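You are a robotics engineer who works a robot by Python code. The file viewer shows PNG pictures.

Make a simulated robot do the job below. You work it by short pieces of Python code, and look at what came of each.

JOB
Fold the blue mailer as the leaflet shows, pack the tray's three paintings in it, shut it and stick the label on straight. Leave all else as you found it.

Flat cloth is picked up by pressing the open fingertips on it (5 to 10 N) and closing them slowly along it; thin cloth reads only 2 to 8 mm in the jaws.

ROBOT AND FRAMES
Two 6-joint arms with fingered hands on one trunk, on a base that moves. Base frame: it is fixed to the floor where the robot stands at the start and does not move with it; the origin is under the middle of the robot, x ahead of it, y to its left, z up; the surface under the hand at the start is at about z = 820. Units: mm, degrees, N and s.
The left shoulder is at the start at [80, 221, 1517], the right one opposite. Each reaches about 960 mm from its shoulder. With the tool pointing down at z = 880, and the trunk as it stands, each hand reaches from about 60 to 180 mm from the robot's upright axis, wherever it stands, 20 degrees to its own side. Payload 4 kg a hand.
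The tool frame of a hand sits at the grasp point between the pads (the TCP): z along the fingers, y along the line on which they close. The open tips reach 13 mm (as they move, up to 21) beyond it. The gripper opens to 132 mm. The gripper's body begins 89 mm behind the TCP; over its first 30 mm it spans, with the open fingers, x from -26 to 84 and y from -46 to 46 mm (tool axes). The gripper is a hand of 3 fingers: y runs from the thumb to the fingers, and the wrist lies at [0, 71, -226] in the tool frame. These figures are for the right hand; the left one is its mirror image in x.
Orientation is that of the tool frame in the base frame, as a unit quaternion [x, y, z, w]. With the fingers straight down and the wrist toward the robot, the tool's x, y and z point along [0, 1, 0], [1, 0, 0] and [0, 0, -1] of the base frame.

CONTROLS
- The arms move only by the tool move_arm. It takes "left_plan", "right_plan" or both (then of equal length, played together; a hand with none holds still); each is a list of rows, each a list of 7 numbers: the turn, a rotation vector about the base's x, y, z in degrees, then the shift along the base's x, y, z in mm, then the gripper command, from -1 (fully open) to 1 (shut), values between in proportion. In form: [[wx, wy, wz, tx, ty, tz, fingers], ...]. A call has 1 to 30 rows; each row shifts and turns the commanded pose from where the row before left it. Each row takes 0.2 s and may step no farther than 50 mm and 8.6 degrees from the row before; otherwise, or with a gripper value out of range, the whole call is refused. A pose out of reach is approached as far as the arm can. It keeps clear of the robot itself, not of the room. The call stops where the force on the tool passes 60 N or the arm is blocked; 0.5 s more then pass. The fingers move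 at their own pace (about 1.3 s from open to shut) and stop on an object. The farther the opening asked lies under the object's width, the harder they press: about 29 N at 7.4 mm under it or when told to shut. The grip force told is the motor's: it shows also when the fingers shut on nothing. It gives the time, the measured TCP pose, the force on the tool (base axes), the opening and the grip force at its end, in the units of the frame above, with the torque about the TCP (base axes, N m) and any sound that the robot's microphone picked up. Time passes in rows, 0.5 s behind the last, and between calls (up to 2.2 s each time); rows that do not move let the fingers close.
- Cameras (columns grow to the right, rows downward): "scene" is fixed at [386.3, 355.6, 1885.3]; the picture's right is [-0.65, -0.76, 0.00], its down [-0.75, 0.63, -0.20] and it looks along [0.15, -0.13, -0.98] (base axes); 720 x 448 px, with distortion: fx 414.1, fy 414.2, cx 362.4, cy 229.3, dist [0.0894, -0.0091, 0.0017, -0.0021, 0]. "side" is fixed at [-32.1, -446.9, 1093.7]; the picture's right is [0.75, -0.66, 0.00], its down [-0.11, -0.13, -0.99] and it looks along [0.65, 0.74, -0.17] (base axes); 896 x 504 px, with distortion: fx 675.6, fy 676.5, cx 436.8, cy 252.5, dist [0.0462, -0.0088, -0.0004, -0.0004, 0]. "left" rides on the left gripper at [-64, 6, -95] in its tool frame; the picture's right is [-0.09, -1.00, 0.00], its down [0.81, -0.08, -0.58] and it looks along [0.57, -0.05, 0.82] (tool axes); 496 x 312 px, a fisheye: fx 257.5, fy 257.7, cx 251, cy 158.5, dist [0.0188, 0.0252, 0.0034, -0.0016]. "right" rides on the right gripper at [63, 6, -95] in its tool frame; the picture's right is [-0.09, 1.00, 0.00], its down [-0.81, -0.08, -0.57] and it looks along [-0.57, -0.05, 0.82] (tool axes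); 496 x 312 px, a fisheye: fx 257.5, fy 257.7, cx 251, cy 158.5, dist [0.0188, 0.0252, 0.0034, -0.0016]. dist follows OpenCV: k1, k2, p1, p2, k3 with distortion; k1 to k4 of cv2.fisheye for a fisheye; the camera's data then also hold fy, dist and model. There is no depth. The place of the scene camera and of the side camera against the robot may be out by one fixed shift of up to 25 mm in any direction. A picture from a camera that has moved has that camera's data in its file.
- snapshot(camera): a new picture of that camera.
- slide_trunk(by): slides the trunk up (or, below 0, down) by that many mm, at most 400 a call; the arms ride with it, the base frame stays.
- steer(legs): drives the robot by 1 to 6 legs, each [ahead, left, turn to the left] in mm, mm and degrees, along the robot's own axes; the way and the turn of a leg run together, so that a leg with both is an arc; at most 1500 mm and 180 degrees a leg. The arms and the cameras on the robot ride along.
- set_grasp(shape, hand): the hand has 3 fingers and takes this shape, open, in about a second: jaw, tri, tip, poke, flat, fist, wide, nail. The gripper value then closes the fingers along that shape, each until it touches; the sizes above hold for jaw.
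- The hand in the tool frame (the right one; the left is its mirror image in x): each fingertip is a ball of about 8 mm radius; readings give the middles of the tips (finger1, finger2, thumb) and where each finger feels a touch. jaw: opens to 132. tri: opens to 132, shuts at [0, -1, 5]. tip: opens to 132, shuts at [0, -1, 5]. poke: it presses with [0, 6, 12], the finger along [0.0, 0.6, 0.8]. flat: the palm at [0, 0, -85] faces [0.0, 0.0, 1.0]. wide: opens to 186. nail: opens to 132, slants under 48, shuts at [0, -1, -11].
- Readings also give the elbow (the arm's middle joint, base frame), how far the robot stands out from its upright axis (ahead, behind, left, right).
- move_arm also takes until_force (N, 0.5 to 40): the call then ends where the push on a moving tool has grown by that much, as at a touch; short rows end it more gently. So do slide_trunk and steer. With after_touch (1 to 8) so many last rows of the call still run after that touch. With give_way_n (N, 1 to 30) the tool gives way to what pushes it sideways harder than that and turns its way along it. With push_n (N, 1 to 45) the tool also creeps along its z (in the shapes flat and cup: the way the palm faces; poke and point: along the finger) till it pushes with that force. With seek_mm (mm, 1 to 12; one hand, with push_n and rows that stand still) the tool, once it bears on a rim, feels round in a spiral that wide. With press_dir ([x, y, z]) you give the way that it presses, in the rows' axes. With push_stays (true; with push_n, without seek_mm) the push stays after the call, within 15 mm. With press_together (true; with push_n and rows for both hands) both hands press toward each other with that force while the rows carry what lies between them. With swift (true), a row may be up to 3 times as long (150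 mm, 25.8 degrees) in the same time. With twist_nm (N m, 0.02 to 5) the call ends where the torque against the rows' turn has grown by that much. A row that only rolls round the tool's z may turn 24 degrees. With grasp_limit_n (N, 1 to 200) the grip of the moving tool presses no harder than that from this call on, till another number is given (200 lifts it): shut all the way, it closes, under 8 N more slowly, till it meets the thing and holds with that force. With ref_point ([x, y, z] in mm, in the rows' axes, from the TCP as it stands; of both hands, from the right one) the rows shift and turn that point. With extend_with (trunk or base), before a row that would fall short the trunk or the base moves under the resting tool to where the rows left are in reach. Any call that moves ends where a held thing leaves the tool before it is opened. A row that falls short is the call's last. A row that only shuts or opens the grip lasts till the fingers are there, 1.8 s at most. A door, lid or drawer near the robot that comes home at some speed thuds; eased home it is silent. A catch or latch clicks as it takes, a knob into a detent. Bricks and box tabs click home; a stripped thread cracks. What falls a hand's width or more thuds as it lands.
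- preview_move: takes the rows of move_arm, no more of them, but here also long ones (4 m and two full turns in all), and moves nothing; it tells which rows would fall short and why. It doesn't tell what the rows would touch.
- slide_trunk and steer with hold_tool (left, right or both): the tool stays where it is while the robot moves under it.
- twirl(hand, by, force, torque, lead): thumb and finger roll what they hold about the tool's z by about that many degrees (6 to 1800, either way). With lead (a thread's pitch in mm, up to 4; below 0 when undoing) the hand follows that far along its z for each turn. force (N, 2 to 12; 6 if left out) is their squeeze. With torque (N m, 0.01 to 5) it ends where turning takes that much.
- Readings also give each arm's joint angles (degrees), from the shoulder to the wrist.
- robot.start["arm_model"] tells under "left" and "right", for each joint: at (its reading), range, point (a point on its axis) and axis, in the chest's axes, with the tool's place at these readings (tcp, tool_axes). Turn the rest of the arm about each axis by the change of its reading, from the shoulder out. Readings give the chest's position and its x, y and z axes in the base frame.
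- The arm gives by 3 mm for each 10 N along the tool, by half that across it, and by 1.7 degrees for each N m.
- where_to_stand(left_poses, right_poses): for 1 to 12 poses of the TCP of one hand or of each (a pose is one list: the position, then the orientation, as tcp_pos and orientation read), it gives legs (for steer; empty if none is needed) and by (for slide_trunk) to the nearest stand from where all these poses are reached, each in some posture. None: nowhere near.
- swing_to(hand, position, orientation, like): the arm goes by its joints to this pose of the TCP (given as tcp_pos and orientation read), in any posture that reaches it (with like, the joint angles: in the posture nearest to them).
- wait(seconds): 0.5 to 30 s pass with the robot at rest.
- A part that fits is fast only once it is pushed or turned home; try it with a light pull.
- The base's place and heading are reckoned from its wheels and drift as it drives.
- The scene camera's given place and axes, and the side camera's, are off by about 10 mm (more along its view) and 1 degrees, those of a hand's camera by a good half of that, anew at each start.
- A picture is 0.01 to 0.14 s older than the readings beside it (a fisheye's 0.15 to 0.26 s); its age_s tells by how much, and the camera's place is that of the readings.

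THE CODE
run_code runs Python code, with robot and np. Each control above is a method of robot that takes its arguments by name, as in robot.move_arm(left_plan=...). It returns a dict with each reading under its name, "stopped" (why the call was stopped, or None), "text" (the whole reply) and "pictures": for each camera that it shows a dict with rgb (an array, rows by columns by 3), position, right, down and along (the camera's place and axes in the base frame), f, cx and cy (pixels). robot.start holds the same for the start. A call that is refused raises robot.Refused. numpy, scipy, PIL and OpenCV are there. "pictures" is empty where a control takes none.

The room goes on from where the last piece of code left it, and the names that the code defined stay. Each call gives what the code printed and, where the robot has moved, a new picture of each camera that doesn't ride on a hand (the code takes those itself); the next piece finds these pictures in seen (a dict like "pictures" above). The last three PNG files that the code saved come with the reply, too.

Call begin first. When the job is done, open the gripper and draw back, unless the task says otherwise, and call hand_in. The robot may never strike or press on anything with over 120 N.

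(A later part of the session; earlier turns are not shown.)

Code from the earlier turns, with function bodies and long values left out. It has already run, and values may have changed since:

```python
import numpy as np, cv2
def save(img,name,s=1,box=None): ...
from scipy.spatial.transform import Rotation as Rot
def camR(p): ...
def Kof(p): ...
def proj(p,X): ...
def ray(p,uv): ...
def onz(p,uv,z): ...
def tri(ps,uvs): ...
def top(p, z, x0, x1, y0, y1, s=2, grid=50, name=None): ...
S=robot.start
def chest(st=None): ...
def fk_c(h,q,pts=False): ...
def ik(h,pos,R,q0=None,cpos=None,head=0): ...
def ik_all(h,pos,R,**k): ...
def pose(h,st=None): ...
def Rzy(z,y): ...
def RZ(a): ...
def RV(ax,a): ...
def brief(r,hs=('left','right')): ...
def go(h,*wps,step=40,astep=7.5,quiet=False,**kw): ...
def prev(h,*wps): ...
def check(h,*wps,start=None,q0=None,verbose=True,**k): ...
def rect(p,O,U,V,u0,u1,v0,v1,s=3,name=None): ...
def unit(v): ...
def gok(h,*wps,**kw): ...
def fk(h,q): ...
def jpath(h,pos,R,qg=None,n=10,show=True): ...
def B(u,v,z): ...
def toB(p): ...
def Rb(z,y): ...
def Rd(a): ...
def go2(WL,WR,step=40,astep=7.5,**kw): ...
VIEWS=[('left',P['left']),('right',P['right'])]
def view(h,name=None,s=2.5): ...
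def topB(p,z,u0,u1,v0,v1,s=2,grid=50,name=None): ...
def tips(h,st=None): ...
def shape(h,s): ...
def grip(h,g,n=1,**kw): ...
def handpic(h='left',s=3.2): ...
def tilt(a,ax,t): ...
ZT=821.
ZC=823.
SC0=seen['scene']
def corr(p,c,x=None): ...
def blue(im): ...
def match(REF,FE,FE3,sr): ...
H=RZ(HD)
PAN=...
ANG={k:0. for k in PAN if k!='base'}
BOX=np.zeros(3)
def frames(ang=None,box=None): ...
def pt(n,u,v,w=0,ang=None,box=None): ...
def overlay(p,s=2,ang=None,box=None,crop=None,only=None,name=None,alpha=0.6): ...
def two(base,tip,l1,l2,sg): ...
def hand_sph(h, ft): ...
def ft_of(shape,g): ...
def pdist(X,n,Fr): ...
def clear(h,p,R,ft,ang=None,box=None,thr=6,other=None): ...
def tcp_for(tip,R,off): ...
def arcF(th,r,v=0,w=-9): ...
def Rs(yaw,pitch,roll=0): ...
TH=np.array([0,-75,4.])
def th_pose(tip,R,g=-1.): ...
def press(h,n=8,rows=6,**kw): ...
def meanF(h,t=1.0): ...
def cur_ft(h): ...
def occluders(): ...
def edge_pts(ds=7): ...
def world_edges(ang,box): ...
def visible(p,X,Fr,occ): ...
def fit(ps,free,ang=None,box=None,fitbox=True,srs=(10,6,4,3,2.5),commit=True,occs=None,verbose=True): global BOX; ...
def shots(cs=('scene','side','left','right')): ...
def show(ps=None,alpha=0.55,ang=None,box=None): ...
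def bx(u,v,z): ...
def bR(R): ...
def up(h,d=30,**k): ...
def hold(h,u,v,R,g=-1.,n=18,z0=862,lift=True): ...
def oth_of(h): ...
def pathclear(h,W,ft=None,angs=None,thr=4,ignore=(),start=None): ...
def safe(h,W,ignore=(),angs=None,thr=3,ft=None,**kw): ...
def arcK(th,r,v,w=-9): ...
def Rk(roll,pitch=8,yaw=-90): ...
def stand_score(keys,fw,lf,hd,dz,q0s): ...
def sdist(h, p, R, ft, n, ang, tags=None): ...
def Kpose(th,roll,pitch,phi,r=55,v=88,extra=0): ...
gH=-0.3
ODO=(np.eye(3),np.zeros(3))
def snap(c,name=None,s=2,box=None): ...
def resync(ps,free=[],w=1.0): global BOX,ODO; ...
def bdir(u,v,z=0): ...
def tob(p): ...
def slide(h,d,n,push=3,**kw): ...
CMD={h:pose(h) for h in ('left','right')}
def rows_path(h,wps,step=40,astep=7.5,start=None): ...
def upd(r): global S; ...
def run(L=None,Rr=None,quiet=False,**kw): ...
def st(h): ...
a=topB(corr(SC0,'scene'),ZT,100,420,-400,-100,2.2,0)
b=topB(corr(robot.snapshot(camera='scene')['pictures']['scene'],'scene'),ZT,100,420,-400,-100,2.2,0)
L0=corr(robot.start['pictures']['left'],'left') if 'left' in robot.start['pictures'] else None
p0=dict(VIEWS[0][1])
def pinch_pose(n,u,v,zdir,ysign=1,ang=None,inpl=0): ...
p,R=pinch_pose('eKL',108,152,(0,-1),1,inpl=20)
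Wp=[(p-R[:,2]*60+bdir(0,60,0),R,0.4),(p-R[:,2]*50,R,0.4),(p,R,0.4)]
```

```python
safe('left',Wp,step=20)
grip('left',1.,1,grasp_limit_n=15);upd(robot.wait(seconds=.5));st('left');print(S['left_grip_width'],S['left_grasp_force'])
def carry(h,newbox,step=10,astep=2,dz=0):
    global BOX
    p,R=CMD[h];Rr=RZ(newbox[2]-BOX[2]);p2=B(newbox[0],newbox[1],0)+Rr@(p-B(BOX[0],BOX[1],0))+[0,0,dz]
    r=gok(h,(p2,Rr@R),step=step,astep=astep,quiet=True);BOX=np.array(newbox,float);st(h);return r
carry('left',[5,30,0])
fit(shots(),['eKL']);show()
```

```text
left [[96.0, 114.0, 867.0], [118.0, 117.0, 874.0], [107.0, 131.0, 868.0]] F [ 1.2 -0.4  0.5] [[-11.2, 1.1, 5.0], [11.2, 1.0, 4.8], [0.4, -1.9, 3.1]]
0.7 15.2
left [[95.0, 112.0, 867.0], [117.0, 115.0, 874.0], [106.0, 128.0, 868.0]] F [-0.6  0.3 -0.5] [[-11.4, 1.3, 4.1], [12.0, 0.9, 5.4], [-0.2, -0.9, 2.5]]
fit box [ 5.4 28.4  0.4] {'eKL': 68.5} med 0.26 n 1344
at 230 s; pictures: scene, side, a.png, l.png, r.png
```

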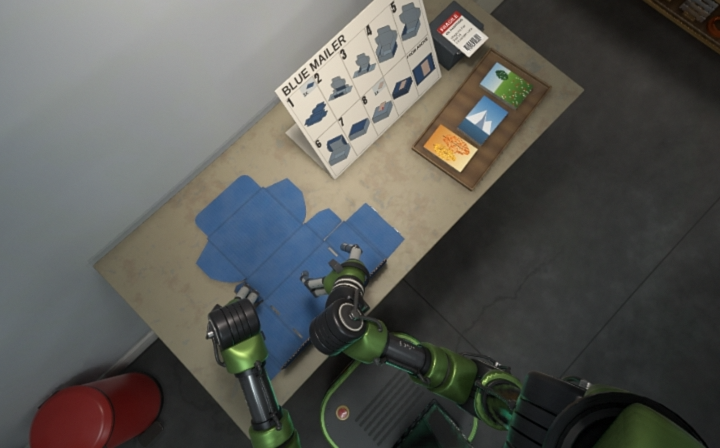

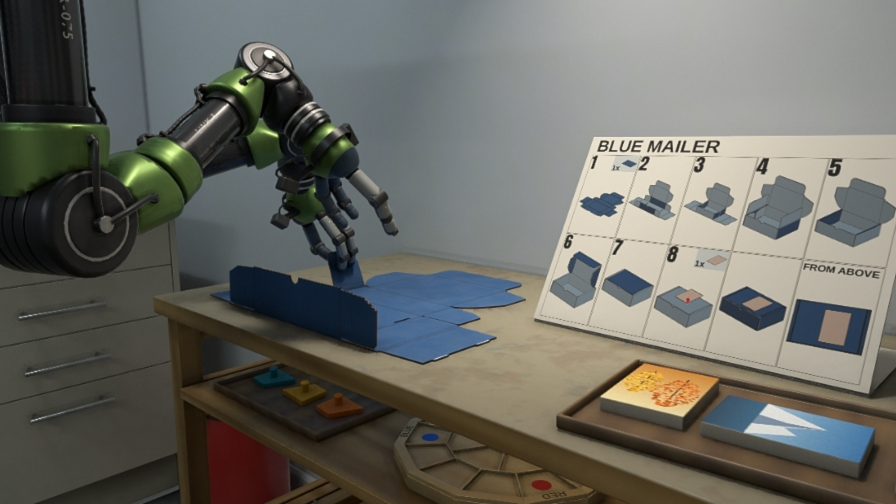

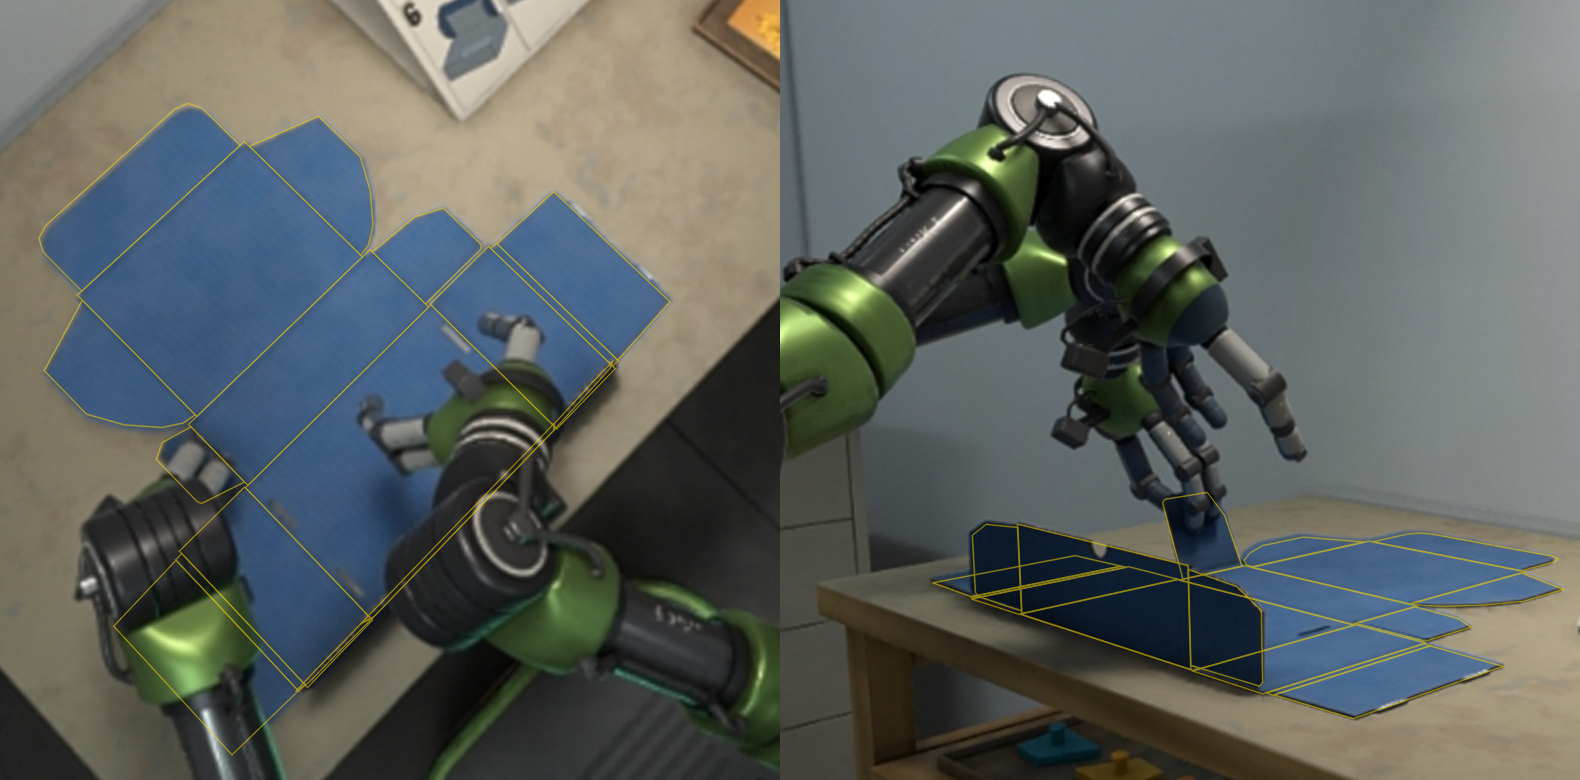

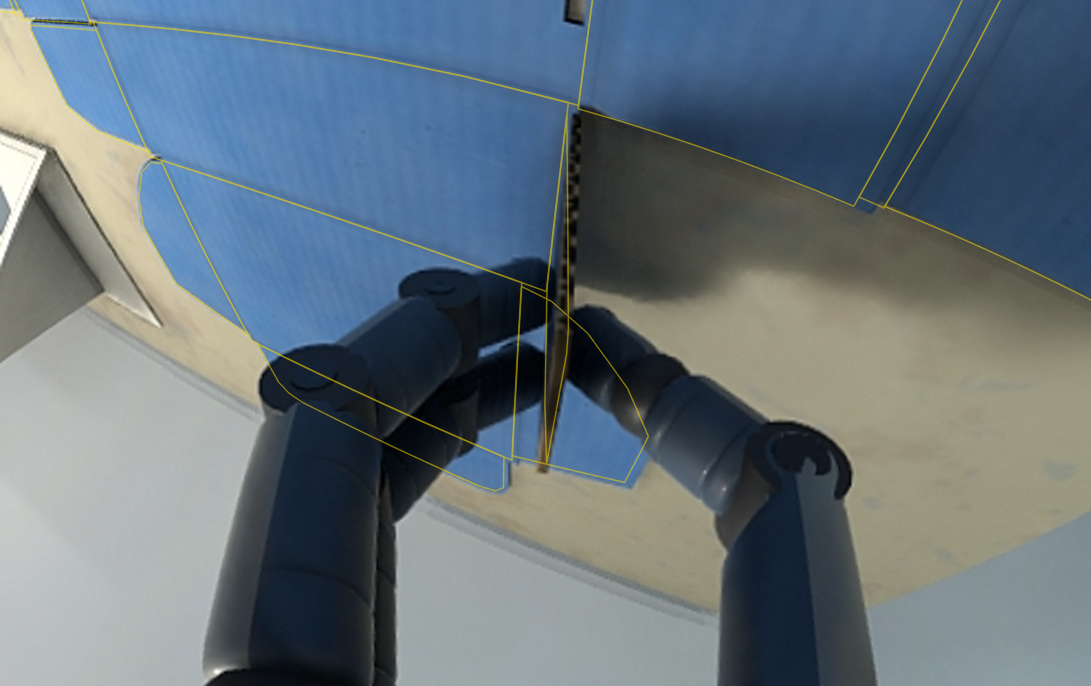

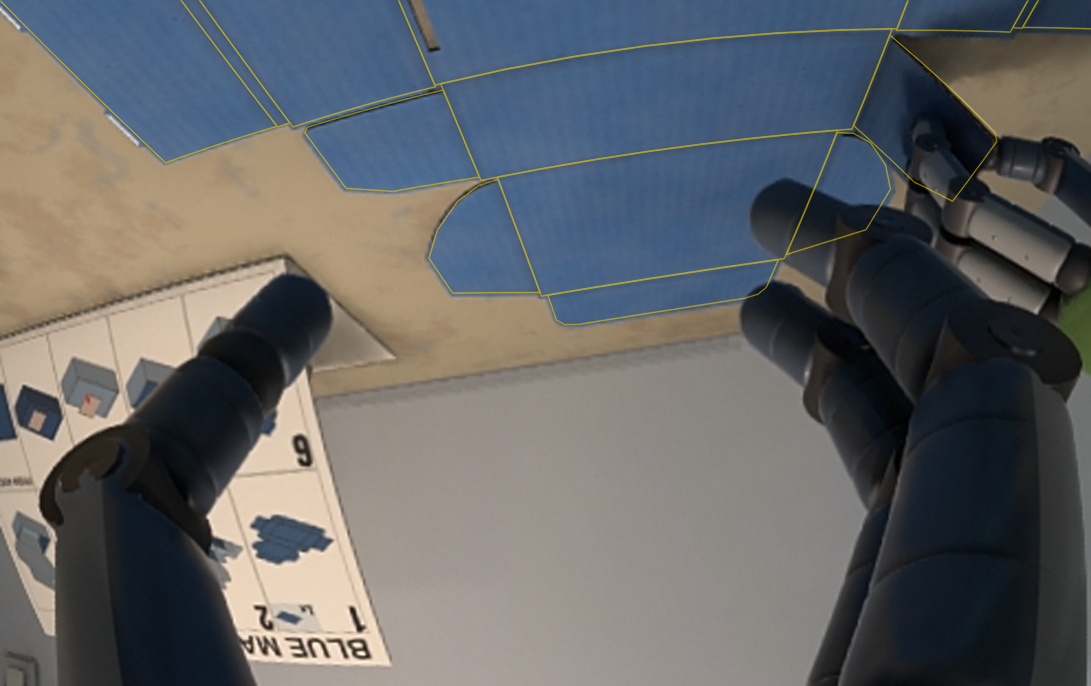

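```python
carry('left',[-20,28.4,0])
def drive(legs,held=None,**kw):
    global BOX
    p0={h:pose(h) for h in ('left','right')}
    r=upd(robot.steer(legs=legs,**kw));print(r['robot x, y, heading'],r['stopped'])
    for h in ('left','right'): CMD[h]=pose(h)
    if held:
        p1,R1=pose(held);a=np.degrees(Rot.from_matrix(R1@p0[held][1].T).as_rotvec()[2]);c=p1+RZ(a)@(B(BOX[0],BOX[1],0)-p0[held][0]);c=toB(c)
        BOX=np.array([c[0],c[1],BOX[2]+a]);print('box est',BOX)
    return r
drive([[0,255,0]],'left');st('left')
ps=shots();resync(ps,['eKL']);show()
```

```text
left [[97.0, 114.0, 867.0], [119.0, 117.0, 874.0], [108.0, 131.0, 868.0]] F [-0.  -0.4  0.4] [[-12.2, 2.1, 3.8], [10.2, 1.2, 3.9], [-0.4, -2.7, 4.3]]
[3.9, 743.4, 4.7] None
box est [-20.9 291.8   0. ]
left [[97.0, 114.0, 867.0], [119.0, 117.0, 874.0], [108.0, 131.0, 867.0]] F [ 0.1 -0.  -0.4] [[-11.6, 2.5, 4.8], [11.1, 1.0, 4.1], [-0.4, -2.0, 4.6]]
fit box [-16.4 289.9   2.9] {'eKL': 75.0} med 0.25 n 805
fit box [-14.4 287.1   2.8] {'eKL': 69.6} med 0.42 n 401
at 234 s; pictures: scene, side, a.png, l.png, r.png
```

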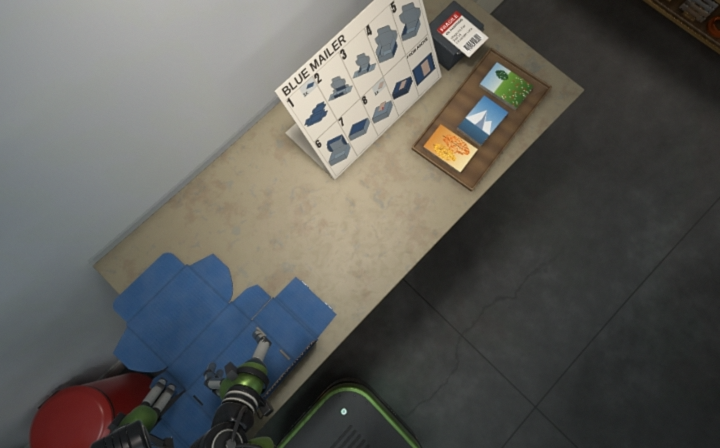

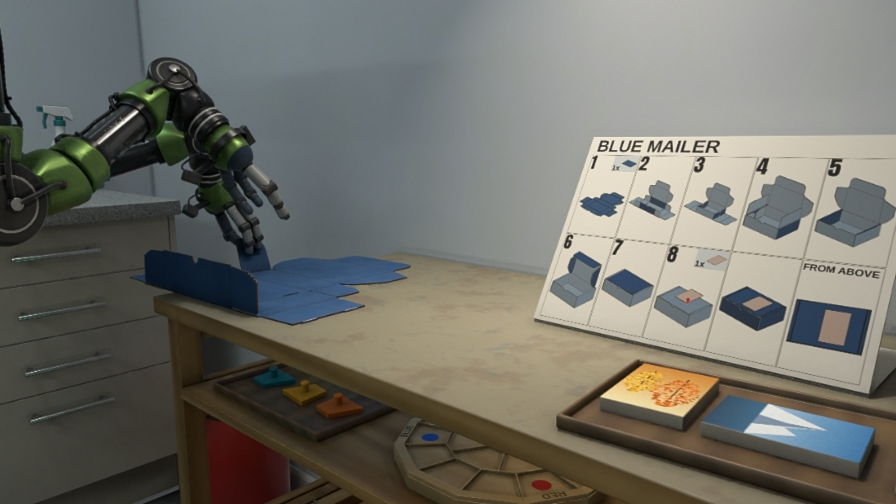

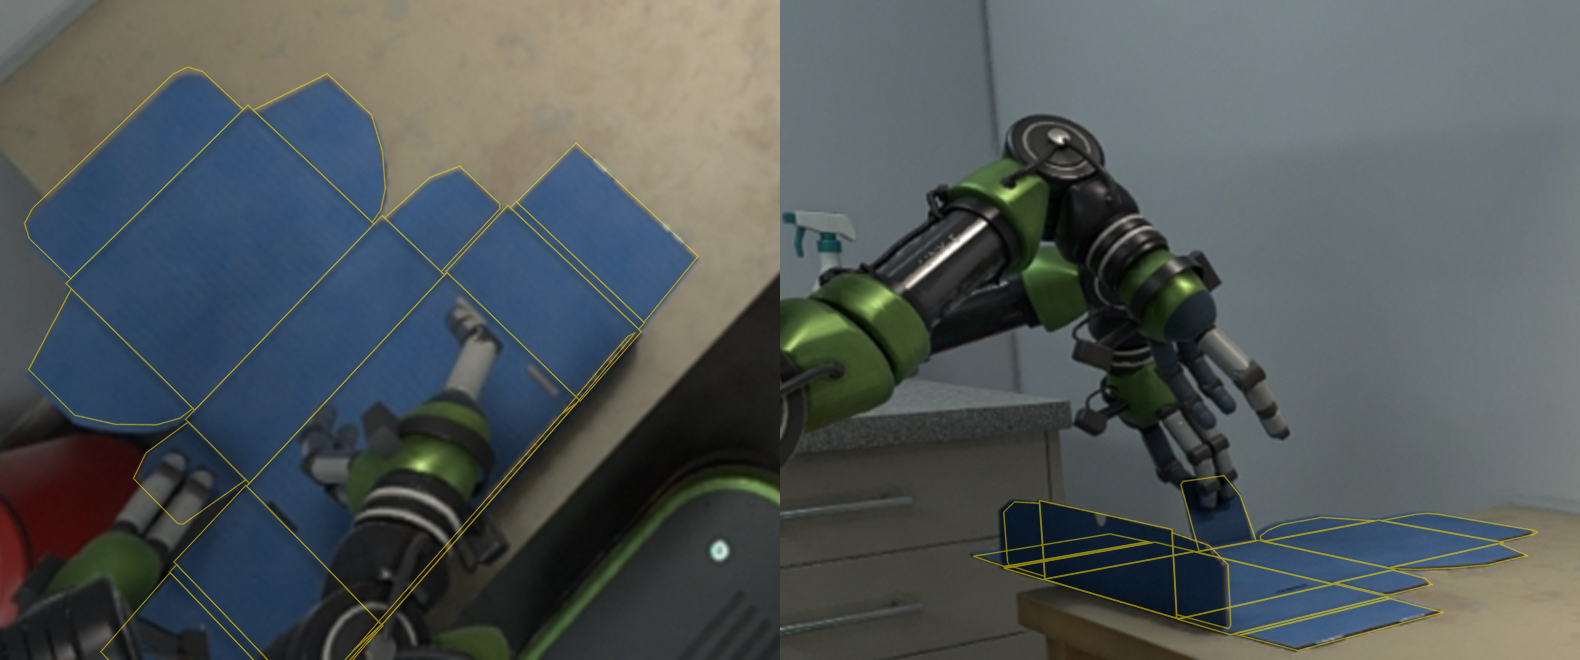

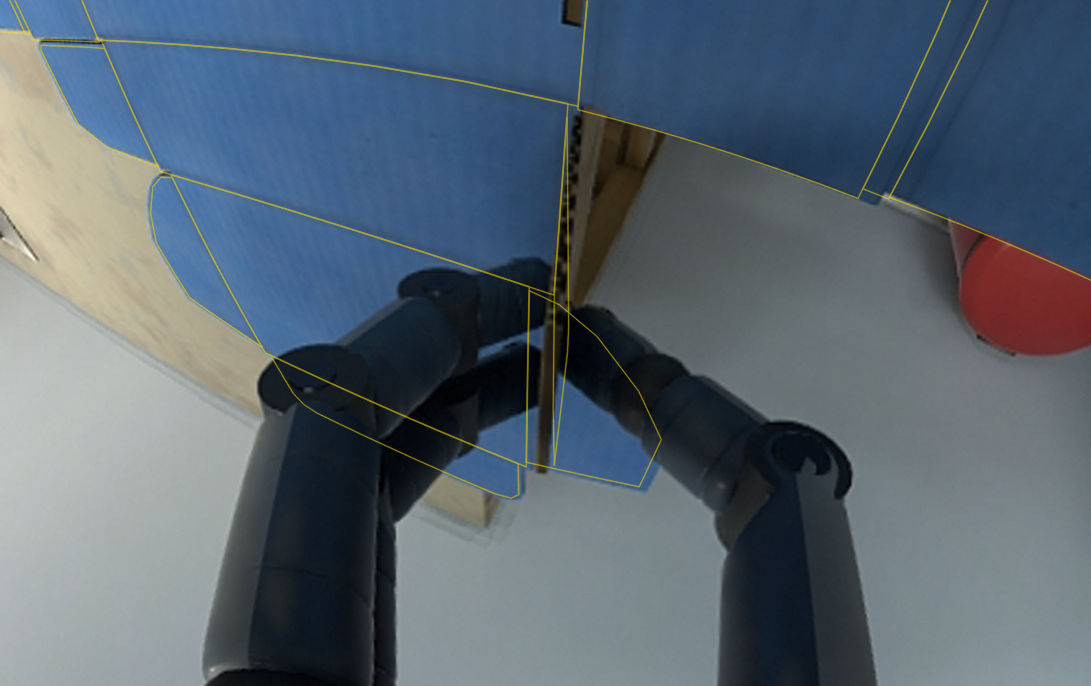

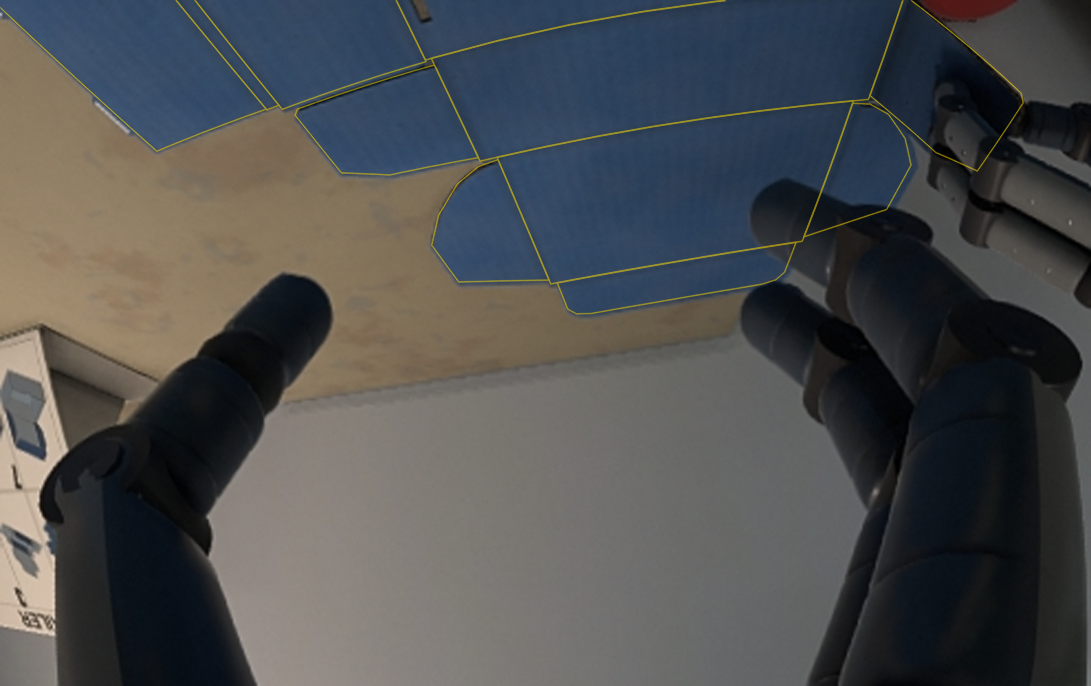

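```python
def clear(h,p,R,ft,ang=None,box=None,thr=6,other=None):
    C,r,tag=hand_sph(h,ft);X=p+C@R.T;Fr=frames(ang,box);out={}
    def add(n,d):
        for i in np.where(d<thr)[0]:
            k=n+':'+tag[i];out[k]=round(float(min(out.get(k,99),d[i])),0)
    for n in PAN: add(n,pdist(X,n,Fr)-r)
    Y=toB((X-ODO[1])@ODO[0])
    add('table',np.sqrt(np.maximum(0,-130-Y[:,0])**2+np.maximum(Y[:,2]-ZT,0)**2+np.maximum(0,Y[:,1]-368)**2)-r)
    dl=np.maximum(np.maximum(Y[:,1]+205,(175-Y[:,0])*0.86+(Y[:,2]-ZT)*0.5),Y[:,2]-1095)-r;add('leaflet',dl)
    add('wall',440-Y[:,0]-r)
    if other:
        C2,r2,t2=hand_sph(other[0],other[3]);X2=other[1]+C2@other[2].T
        D=np.linalg.norm(X[:,None]-X2[None],axis=-1)-r[:,None]-r2[None];add('OTHER',D.min(1)-10)
    return out
RHk=RV(bdir(1,0),3.5)@RV(bdir(0,1),-33)@bR(Rd(90))
pHk=bx(2,-35,ZC+9)-RHk@[6,0,4.5]
safe('right',[(pHk+[0,0,100],RHk,gH),(pHk+[0,0,40],RHk,gH),(pHk+[0,0,6],RHk,gH)],ignore=('base','table'),step=20)
press('right',26,rows=8,press_dir=[0,0,-1],quiet=True);st('right')
grip('left',0.86,1);st('left');print(S['left_grip_width'])
AA=[55,40,25,10,-5,-17,-27]
W=[(*pinch_pose('eKL',108,152,(0,-1),1,{'eKL':a},inpl=20),0.86) for a in AA]
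print(pathclear('left',W,angs=[{'eKL':a} for a in AA],ignore=('eKL',)));check('left',*W);
```

```text
right [[-0.0, 18.0, 833.0], [19.0, 16.0, 845.0], [9.0, -86.0, 834.0]] F [-1.2 -1.7 27.7] [[16.0, 54.2, 13.6], None, [4.5, -58.1, 13.4]]
left [[95.0, 109.0, 867.0], [118.0, 111.0, 873.0], [107.0, 132.0, 863.0]] F [ 0.4 -0.2 -0.2] None
8.4
{'IL:t1': (-4.0, 3), 'IL:body': (-21.0, 4), 'IL:cam': (-18.0, 4), 'IL:f1': (-10.0, 5), 'SL:f2': (1.0, 6), 'ML:f2': (2.0, 6), 'IL:f2': (-1.0, 6), 'ML:f1': (4.0, 6)}
left maxerr 3.0 at 12/13 min [ -24.   -0.   12.  -19.  -99. -131.] max [  6.  26. 102.  92. -66. -57.] end [   5.   26.   12.   92.  -70. -131.] jump 36.0
at 240 s; pictures: scene, side
```

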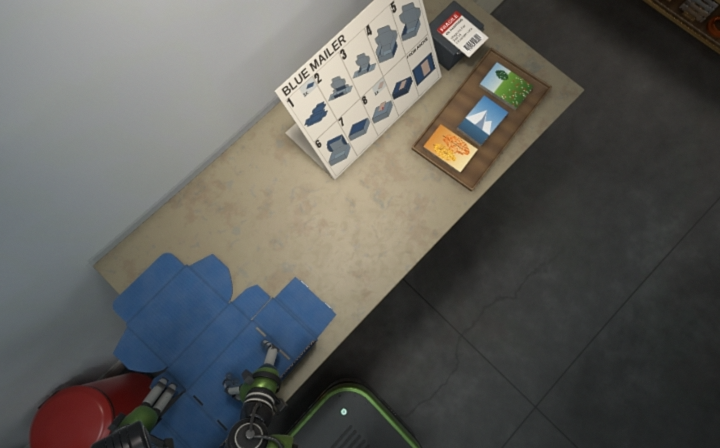

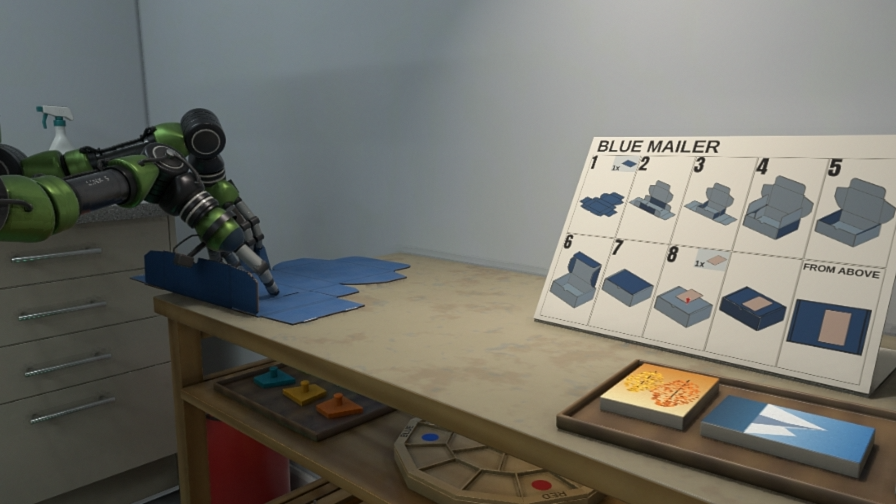

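```python
FT=np.array([0,74,4.5])
def f_pose(tip,R,g=-1.): return (tcp_for(tip,R,[0,(1-g)*33+8,4.5]),R,g)
p,R=CMD['left'];go('left',(p-R[:,2]*45,R,0.86),step=10,quiet=True)
Re=bR(Rs(-90,72))
safe('left',[f_pose(pt('eKL',110,200,25),Re,-0.3)],step=20);upd(robot.wait(seconds=1))
AA=[69,55,40,25,10,-5,-17,-26]
W=[f_pose(pt('eKL',110,156,22),Re,-0.3)]+[f_pose(pt('eKL',110,156,9,{'eKL':a}),Re,-0.3) for a in AA]
safe('left',W,angs=[{'eKL':69}]+[{'eKL':a} for a in AA],ignore=('eKL',),step=8);st('left')
fit(shots(),['eKL'],{'eKL':-25},fitbox=False)
safe('left',[f_pose(bx(110,160,850),Re,-0.3),f_pose(bx(110,190,890),Re,-0.3)],ignore=('eKL',),step=10)
fit(shots(),['eKL'],{'eKL':0});show()
```

```text
left maxerr 15.9 at 1/2 min [ -23.   14.   94.  -24. -115.  -78.] max [ -19.   18.  101.  -22. -115.  -71.] end [ -19.   18.   94.  -22. -115.  -78.] jump 7.0
Traceback (most recent call last):
  File "code51", line 6, in <module>
    safe('left',[f_pose(pt('eKL',110,200,25),Re,-0.3)],step=20);upd(robot.wait(seconds=1))
    ~~~~^^^^^^^^^^^^^^^^^^^^^^^^^^^^^^^^^^^^^^^^^^^^^^^^^^^^^^^
  File "code34", line 18, in safe
    kw.setdefault('quiet',True);r=gok(h,*W,**kw)
                                  ~~~^^^^^^^^^^^
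  File "code13", line 5, in gok
    check(h,*wps);raise RuntimeError('path out of reach, not run')
                  ^^^^^^^^^^^^^^^^^^^^^^^^^^^^^^^^^^^^^^^^^^^^^^^^
RuntimeError: path out of reach, not run
at 241 s; pictures: scene, side
```

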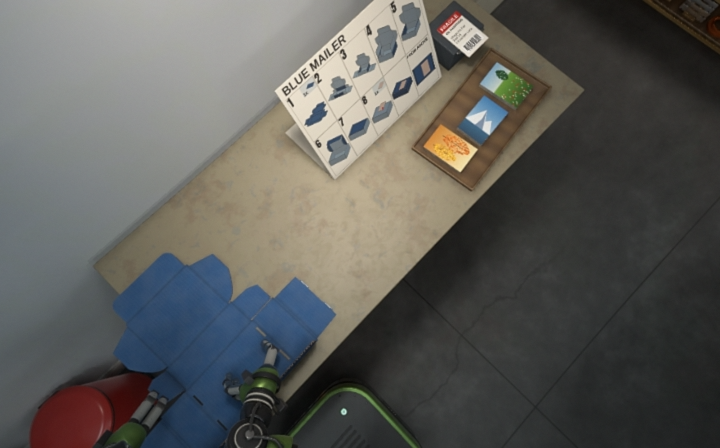

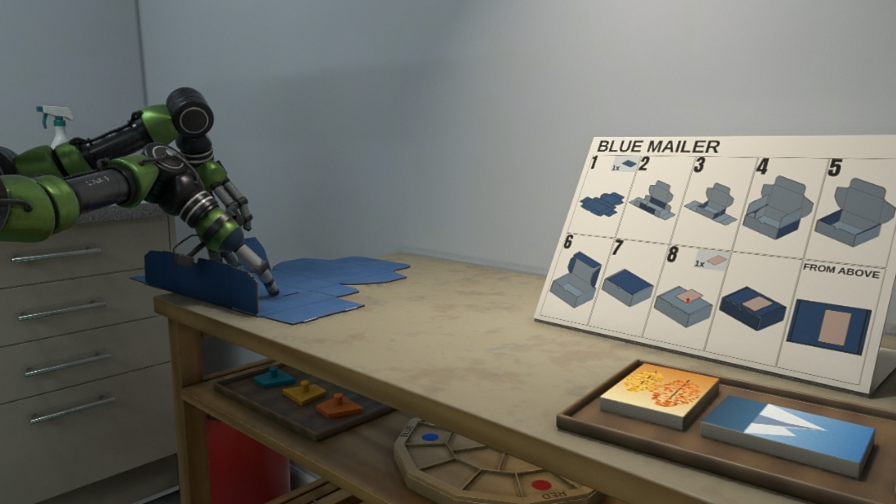

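```python
Re=RV(bdir(0,1),-18)@bR(Rs(-90,72))
def f_pose(tip,R,g=-1.,x=0): return (tcp_for(tip,R,[x,(1-g)*33+8,4.5]),R,g)
safe('left',[f_pose(pt('eKL',113,196,25),Re,-0.3)],step=20);upd(robot.wait(seconds=1))
AA=[69,55,40,25,10,-5,-17,-26]
W=[f_pose(pt('eKL',113,156,22),Re,-0.3)]+[f_pose(pt('eKL',113,156,12,{'eKL':a}),Re,-0.3) for a in AA]
safe('left',W,angs=[{'eKL':69}]+[{'eKL':a} for a in AA],ignore=('eKL',),step=8);st('left')
fit(shots(),['eKL'],{'eKL':-25},fitbox=False)
safe('left',[f_pose(bx(113,160,850),Re,-0.3),f_pose(bx(113,190,890),Re,-0.3)],ignore=('eKL',),step=10)
fit(shots(),['eKL'],{'eKL':0});show()
```

```text
left [[102.0, 155.0, 808.0], [124.0, 154.0, 816.0], [123.0, 252.0, 782.0]] F [-0.   1.   0.7] [[-16.8, 52.6, 13.6], None, None]
fit box [-14.4 287.1   2.8] {'eKL': -29.3} med 0.25 n 906
fit box [-15.  287.7   3.1] {'eKL': -6.5} med 0.24 n 993
at 251 s; pictures: scene, side, a.png, l.png, r.png
```

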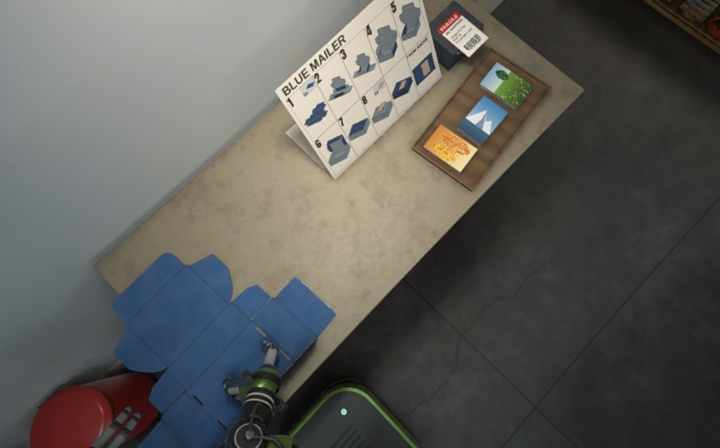

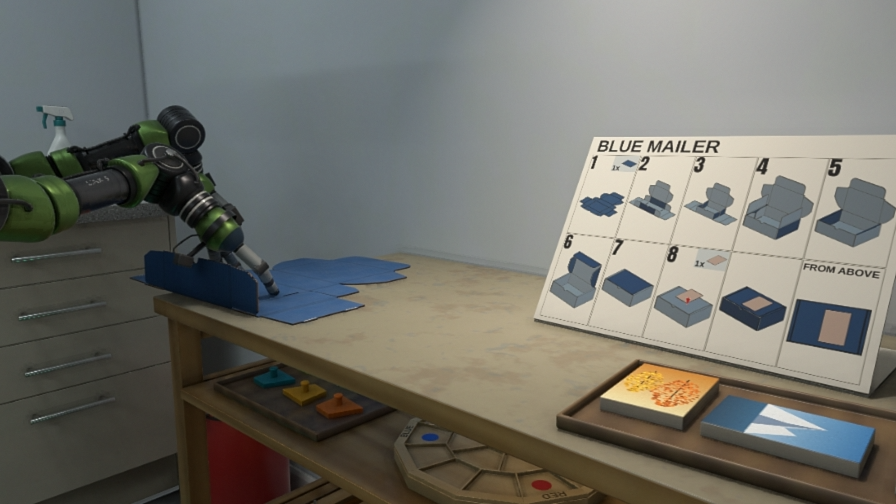

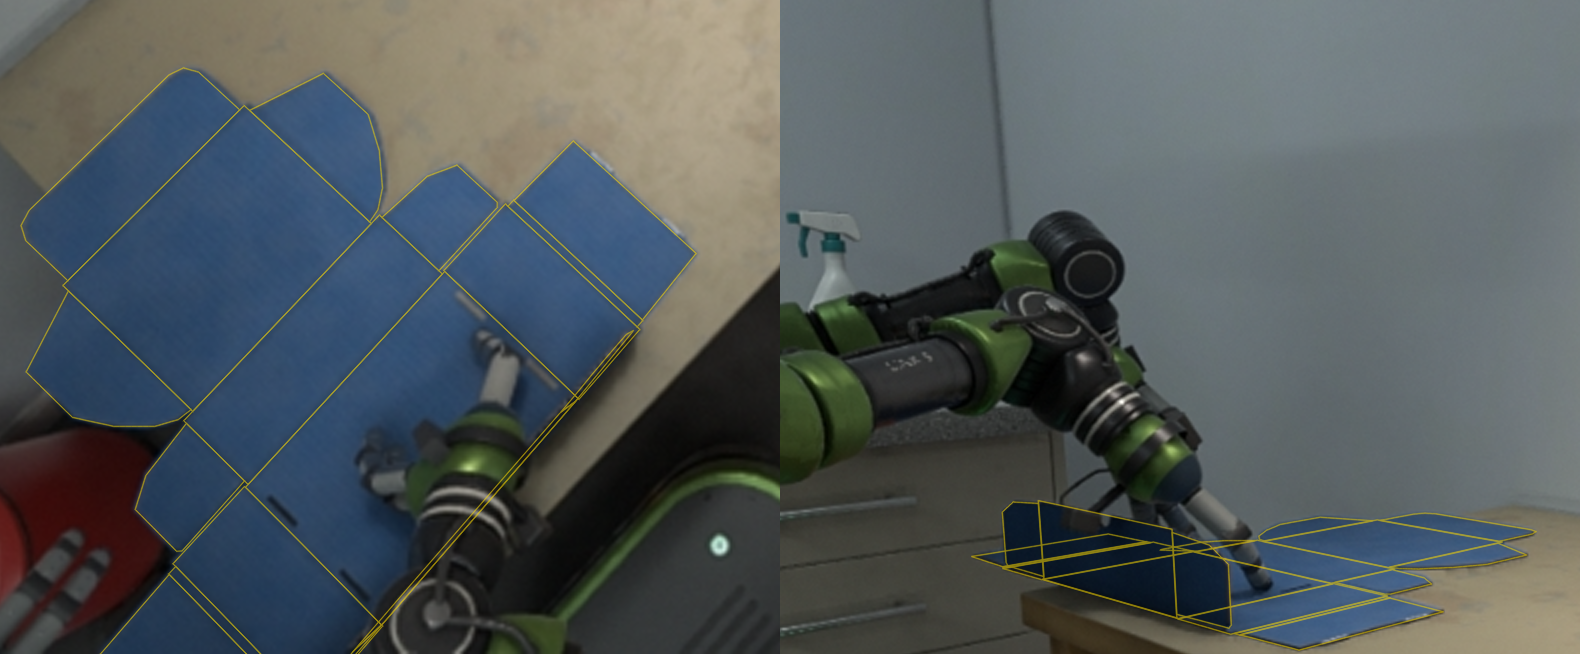

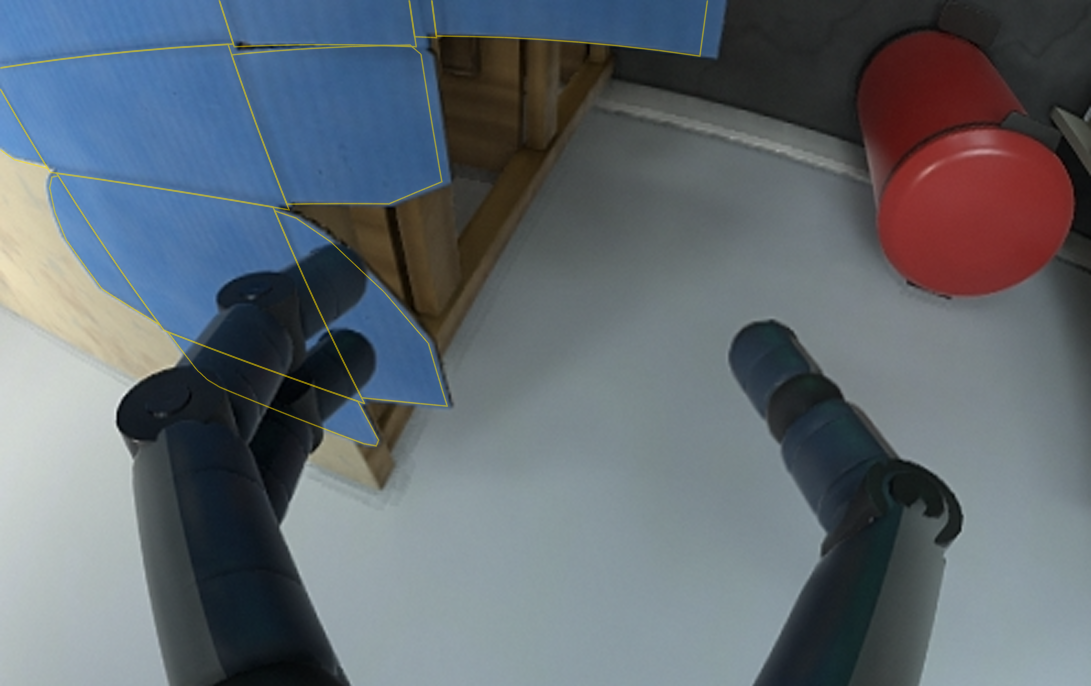

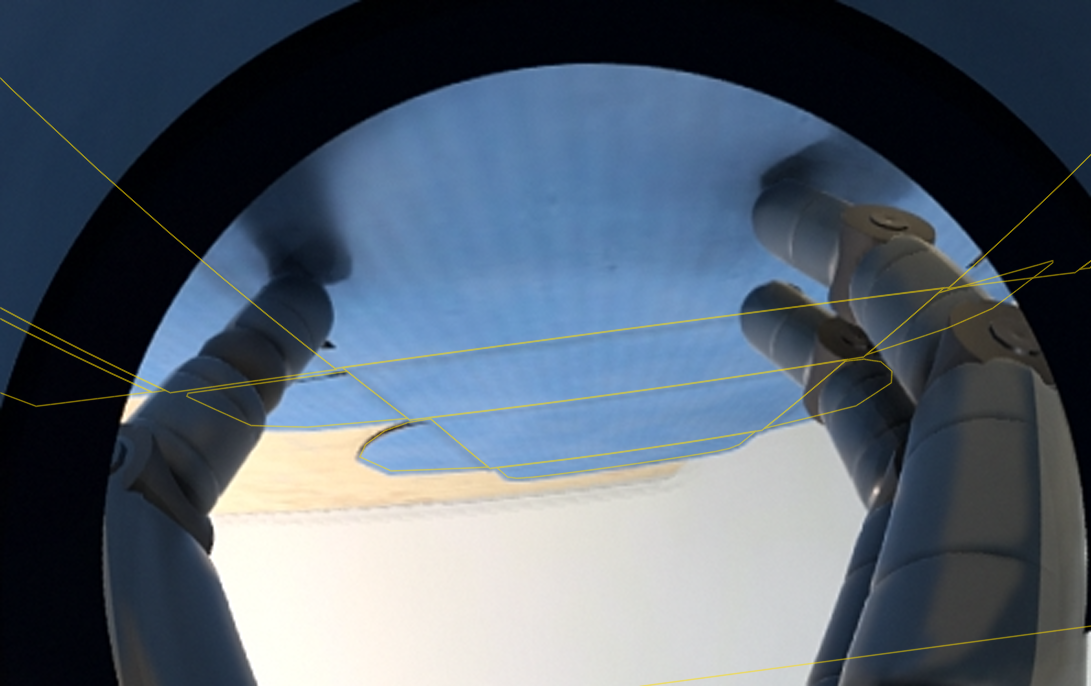

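```python
ANG['eKL']=-3
def Rk(roll,pitch=8,yaw=-90): return RV(bdir(0,1),-roll)@bR(Rs(yaw,pitch))
A0=[th_pose(bx(133,300,850),Rk(0,25)),th_pose(bx(133,230,780),Rk(-10,0)),th_pose(bx(133,150,775),Rk(-12,-3)),th_pose(bx(133,96,778),Rk(-12,-8)),th_pose(bx(132,92,805),Rk(-12,-18))]
print(pathclear('left',A0,thr=6));check('left',*A0)
KP=[(0,-12,-18,0),(12,-10,-18,0),(25,-5,-16,0),(37,0,-12,3),(50,0,-6,6),(65,5,0,10),(80,17,3,10),(95,30,5,10),(110,44,8,10),(120,55,11,10),(131,66,14,10)]
oth=oth_of('left');WK=[]
for th,ro,pi,ph in KP:
    w=Kpose(th,ro,pi,ph,v=90);WK.append(w)
    print(th,tob(w[0]+w[1]@TH),clear('left',w[0],w[1],ft_of('jaw',-1),{'K':th},thr=7,other=oth))
check('left',*A0,*WK);print(clear('right',*oth[1:],{'K':131},thr=8))
```

```text
{'eKL:t1': (-5.0, 4)}
left maxerr 0.0 at 6/13 min [  -7.    7.   30.  -15. -106. -107.] max [ 15.  29. 105.  69. -81. -82.] end [   3.   29.   30.   69.  -83. -107.] jump 18.0
0 [131.   90.  813.2] {'K:t2': 5.0, 'K:t3': -0.0, 'eKL:t1': -11.0, 'eKL:t2': -1.0, 'eKL:t3': 1.0}
12 [131.6  90.  824.8] {'K:t2': 5.0, 'K:t3': -0.0, 'eKL:t1': -11.0, 'eKL:t2': -1.0, 'eKL:t3': 1.0}
25 [129.6  90.  837.2] {'K:t2': 4.0, 'K:t3': 0.0, 'eKL:t1': -11.0, 'eKL:t2': -3.0, 'eKL:t3': -0.0}
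37 [125.3  90.  848. ] {'K:t2': 4.0, 'K:t3': -0.0, 'eKL:t1': -11.0, 'eKL:t2': -3.0, 'eKL:t3': -0.0}
50 [118.2  90.  858.4] {'K:t2': 4.0, 'K:t3': -0.0, 'eKL:t1': -8.0, 'eKL:t2': -4.0, 'eKL:t3': -1.0}
65 [107.3  90.  868.1] {'K:t2': 4.0, 'K:t3': -0.0, 'eKL:t1': -3.0, 'eKL:t2': -1.0, 'eKL:t3': 0.0}
80 [ 94.3  90.  874.6] {'K:t2': 4.0, 'K:t3': -0.0, 'eKL:t1': -3.0, 'eKL:t2': -2.0, 'eKL:t3': 0.0}
95 [ 80.1  90.  877.6] {'K:t2': 4.0, 'K:t3': -0.0, 'eKL:t1': -2.0, 'eKL:t2': -2.0, 'eKL:t3': -0.0}
110 [ 65.6  90.  876.7] {'K:t2': 3.0, 'K:t3': -0.0, 'eKL:t1': -1.0, 'eKL:t2': -2.0, 'eKL:t3': -0.0, 'WL:t2': 7.0}
120 [ 56.6  90.  874.3] {'K:t2': 2.0, 'K:t3': -0.0, 'eKL:t1': -0.0, 'eKL:t2': -3.0, 'eKL:t3': -1.0, 'WL:t2': 5.0, 'WL:t3': 7.0}
131 [ 47.2  90.  869.9] {'K:t2': 2.0, 'K:t3': 0.0, 'eFL:cam': -5.0, 'eKL:t1': 1.0, 'eKL:t2': -3.0, 'eKL:t3': -1.0, 'WL:t1': 7.0, 'WL:t2': 4.0, 'WL:t3': 6.0}
left maxerr 0.0 at 17/29 min [ -13.  -20.   30.  -15. -106. -135.] max [ 15.  29. 109.  69. -35. -82.] end [ -13.  -20.  108.   49.  -35. -135.] jump 18.0
{'base:f3': 2.0, 'base:t3': 4.0, 'lid:f1': 5.0, 'lid:body': -13.0, 'lid:wrist': -22.0, 'T:body': -15.0, 'T:wrist': -34.0, 'table:f3': 4.0, 'table:t3': 6.0}
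at 251 s; pictures: none, as the robot has not moved
```

```python
safe('left',[f_pose(bx(113,230,890),Re,-1.)]+A0,ignore=('eKL',),step=15);st('left')
safe('left',WK[:4],angs=[{'K':k[0]} for k in KP[:4]],ignore=('eKL','K','lid','WL'),step=5);st('left');st('right')
safe('left',WK[4:7],angs=[{'K':k[0]} for k in KP[4:7]],ignore=('eKL','K','lid','WL'),step=6,astep=4);st('left');st('right')
fit(shots(),['K','lid','eKL'],{'K':78,'lid':-3,'eKL':3});show()
```

```text
left [[150.0, 136.0, 948.0], [173.0, 137.0, 943.0], [133.0, 92.0, 807.0]] F [ 0.2  0.2 -0.1] None
left [[114.0, 126.0, 989.0], [137.0, 126.0, 990.0], [125.0, 90.0, 845.0]] F [ 0.9 -0.4 -5.6] [None, None, [-3.6, -63.1, -12.3]]
right [[-0.0, 15.0, 834.0], [19.0, 13.0, 846.0], [8.0, -88.0, 834.0]] F [-3.1 -0.6 26.3] [[15.4, 53.3, 13.9], None, [4.6, -56.1, 14.0]]
left [[39.0, 94.0, 1014.0], [61.0, 91.0, 1021.0], [95.0, 90.0, 876.0]] F [ 3.4 -0.7 -1.9] [None, None, [-7.6, -64.6, -12.7]]
right [[-0.0, 15.0, 834.0], [19.0, 13.0, 846.0], [9.0, -89.0, 834.0]] F [-2.2 -1.6 26.1] [[16.0, 53.7, 13.7], None, [4.4, -57.5, 13.5]]
fit box [-17.  285.6   3. ] {'K': 77.3, 'lid': -1.0, 'eKL': 7.2} med 0.27 n 951
at 264 s; pictures: scene, side, a.png, l.png, r.png
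```

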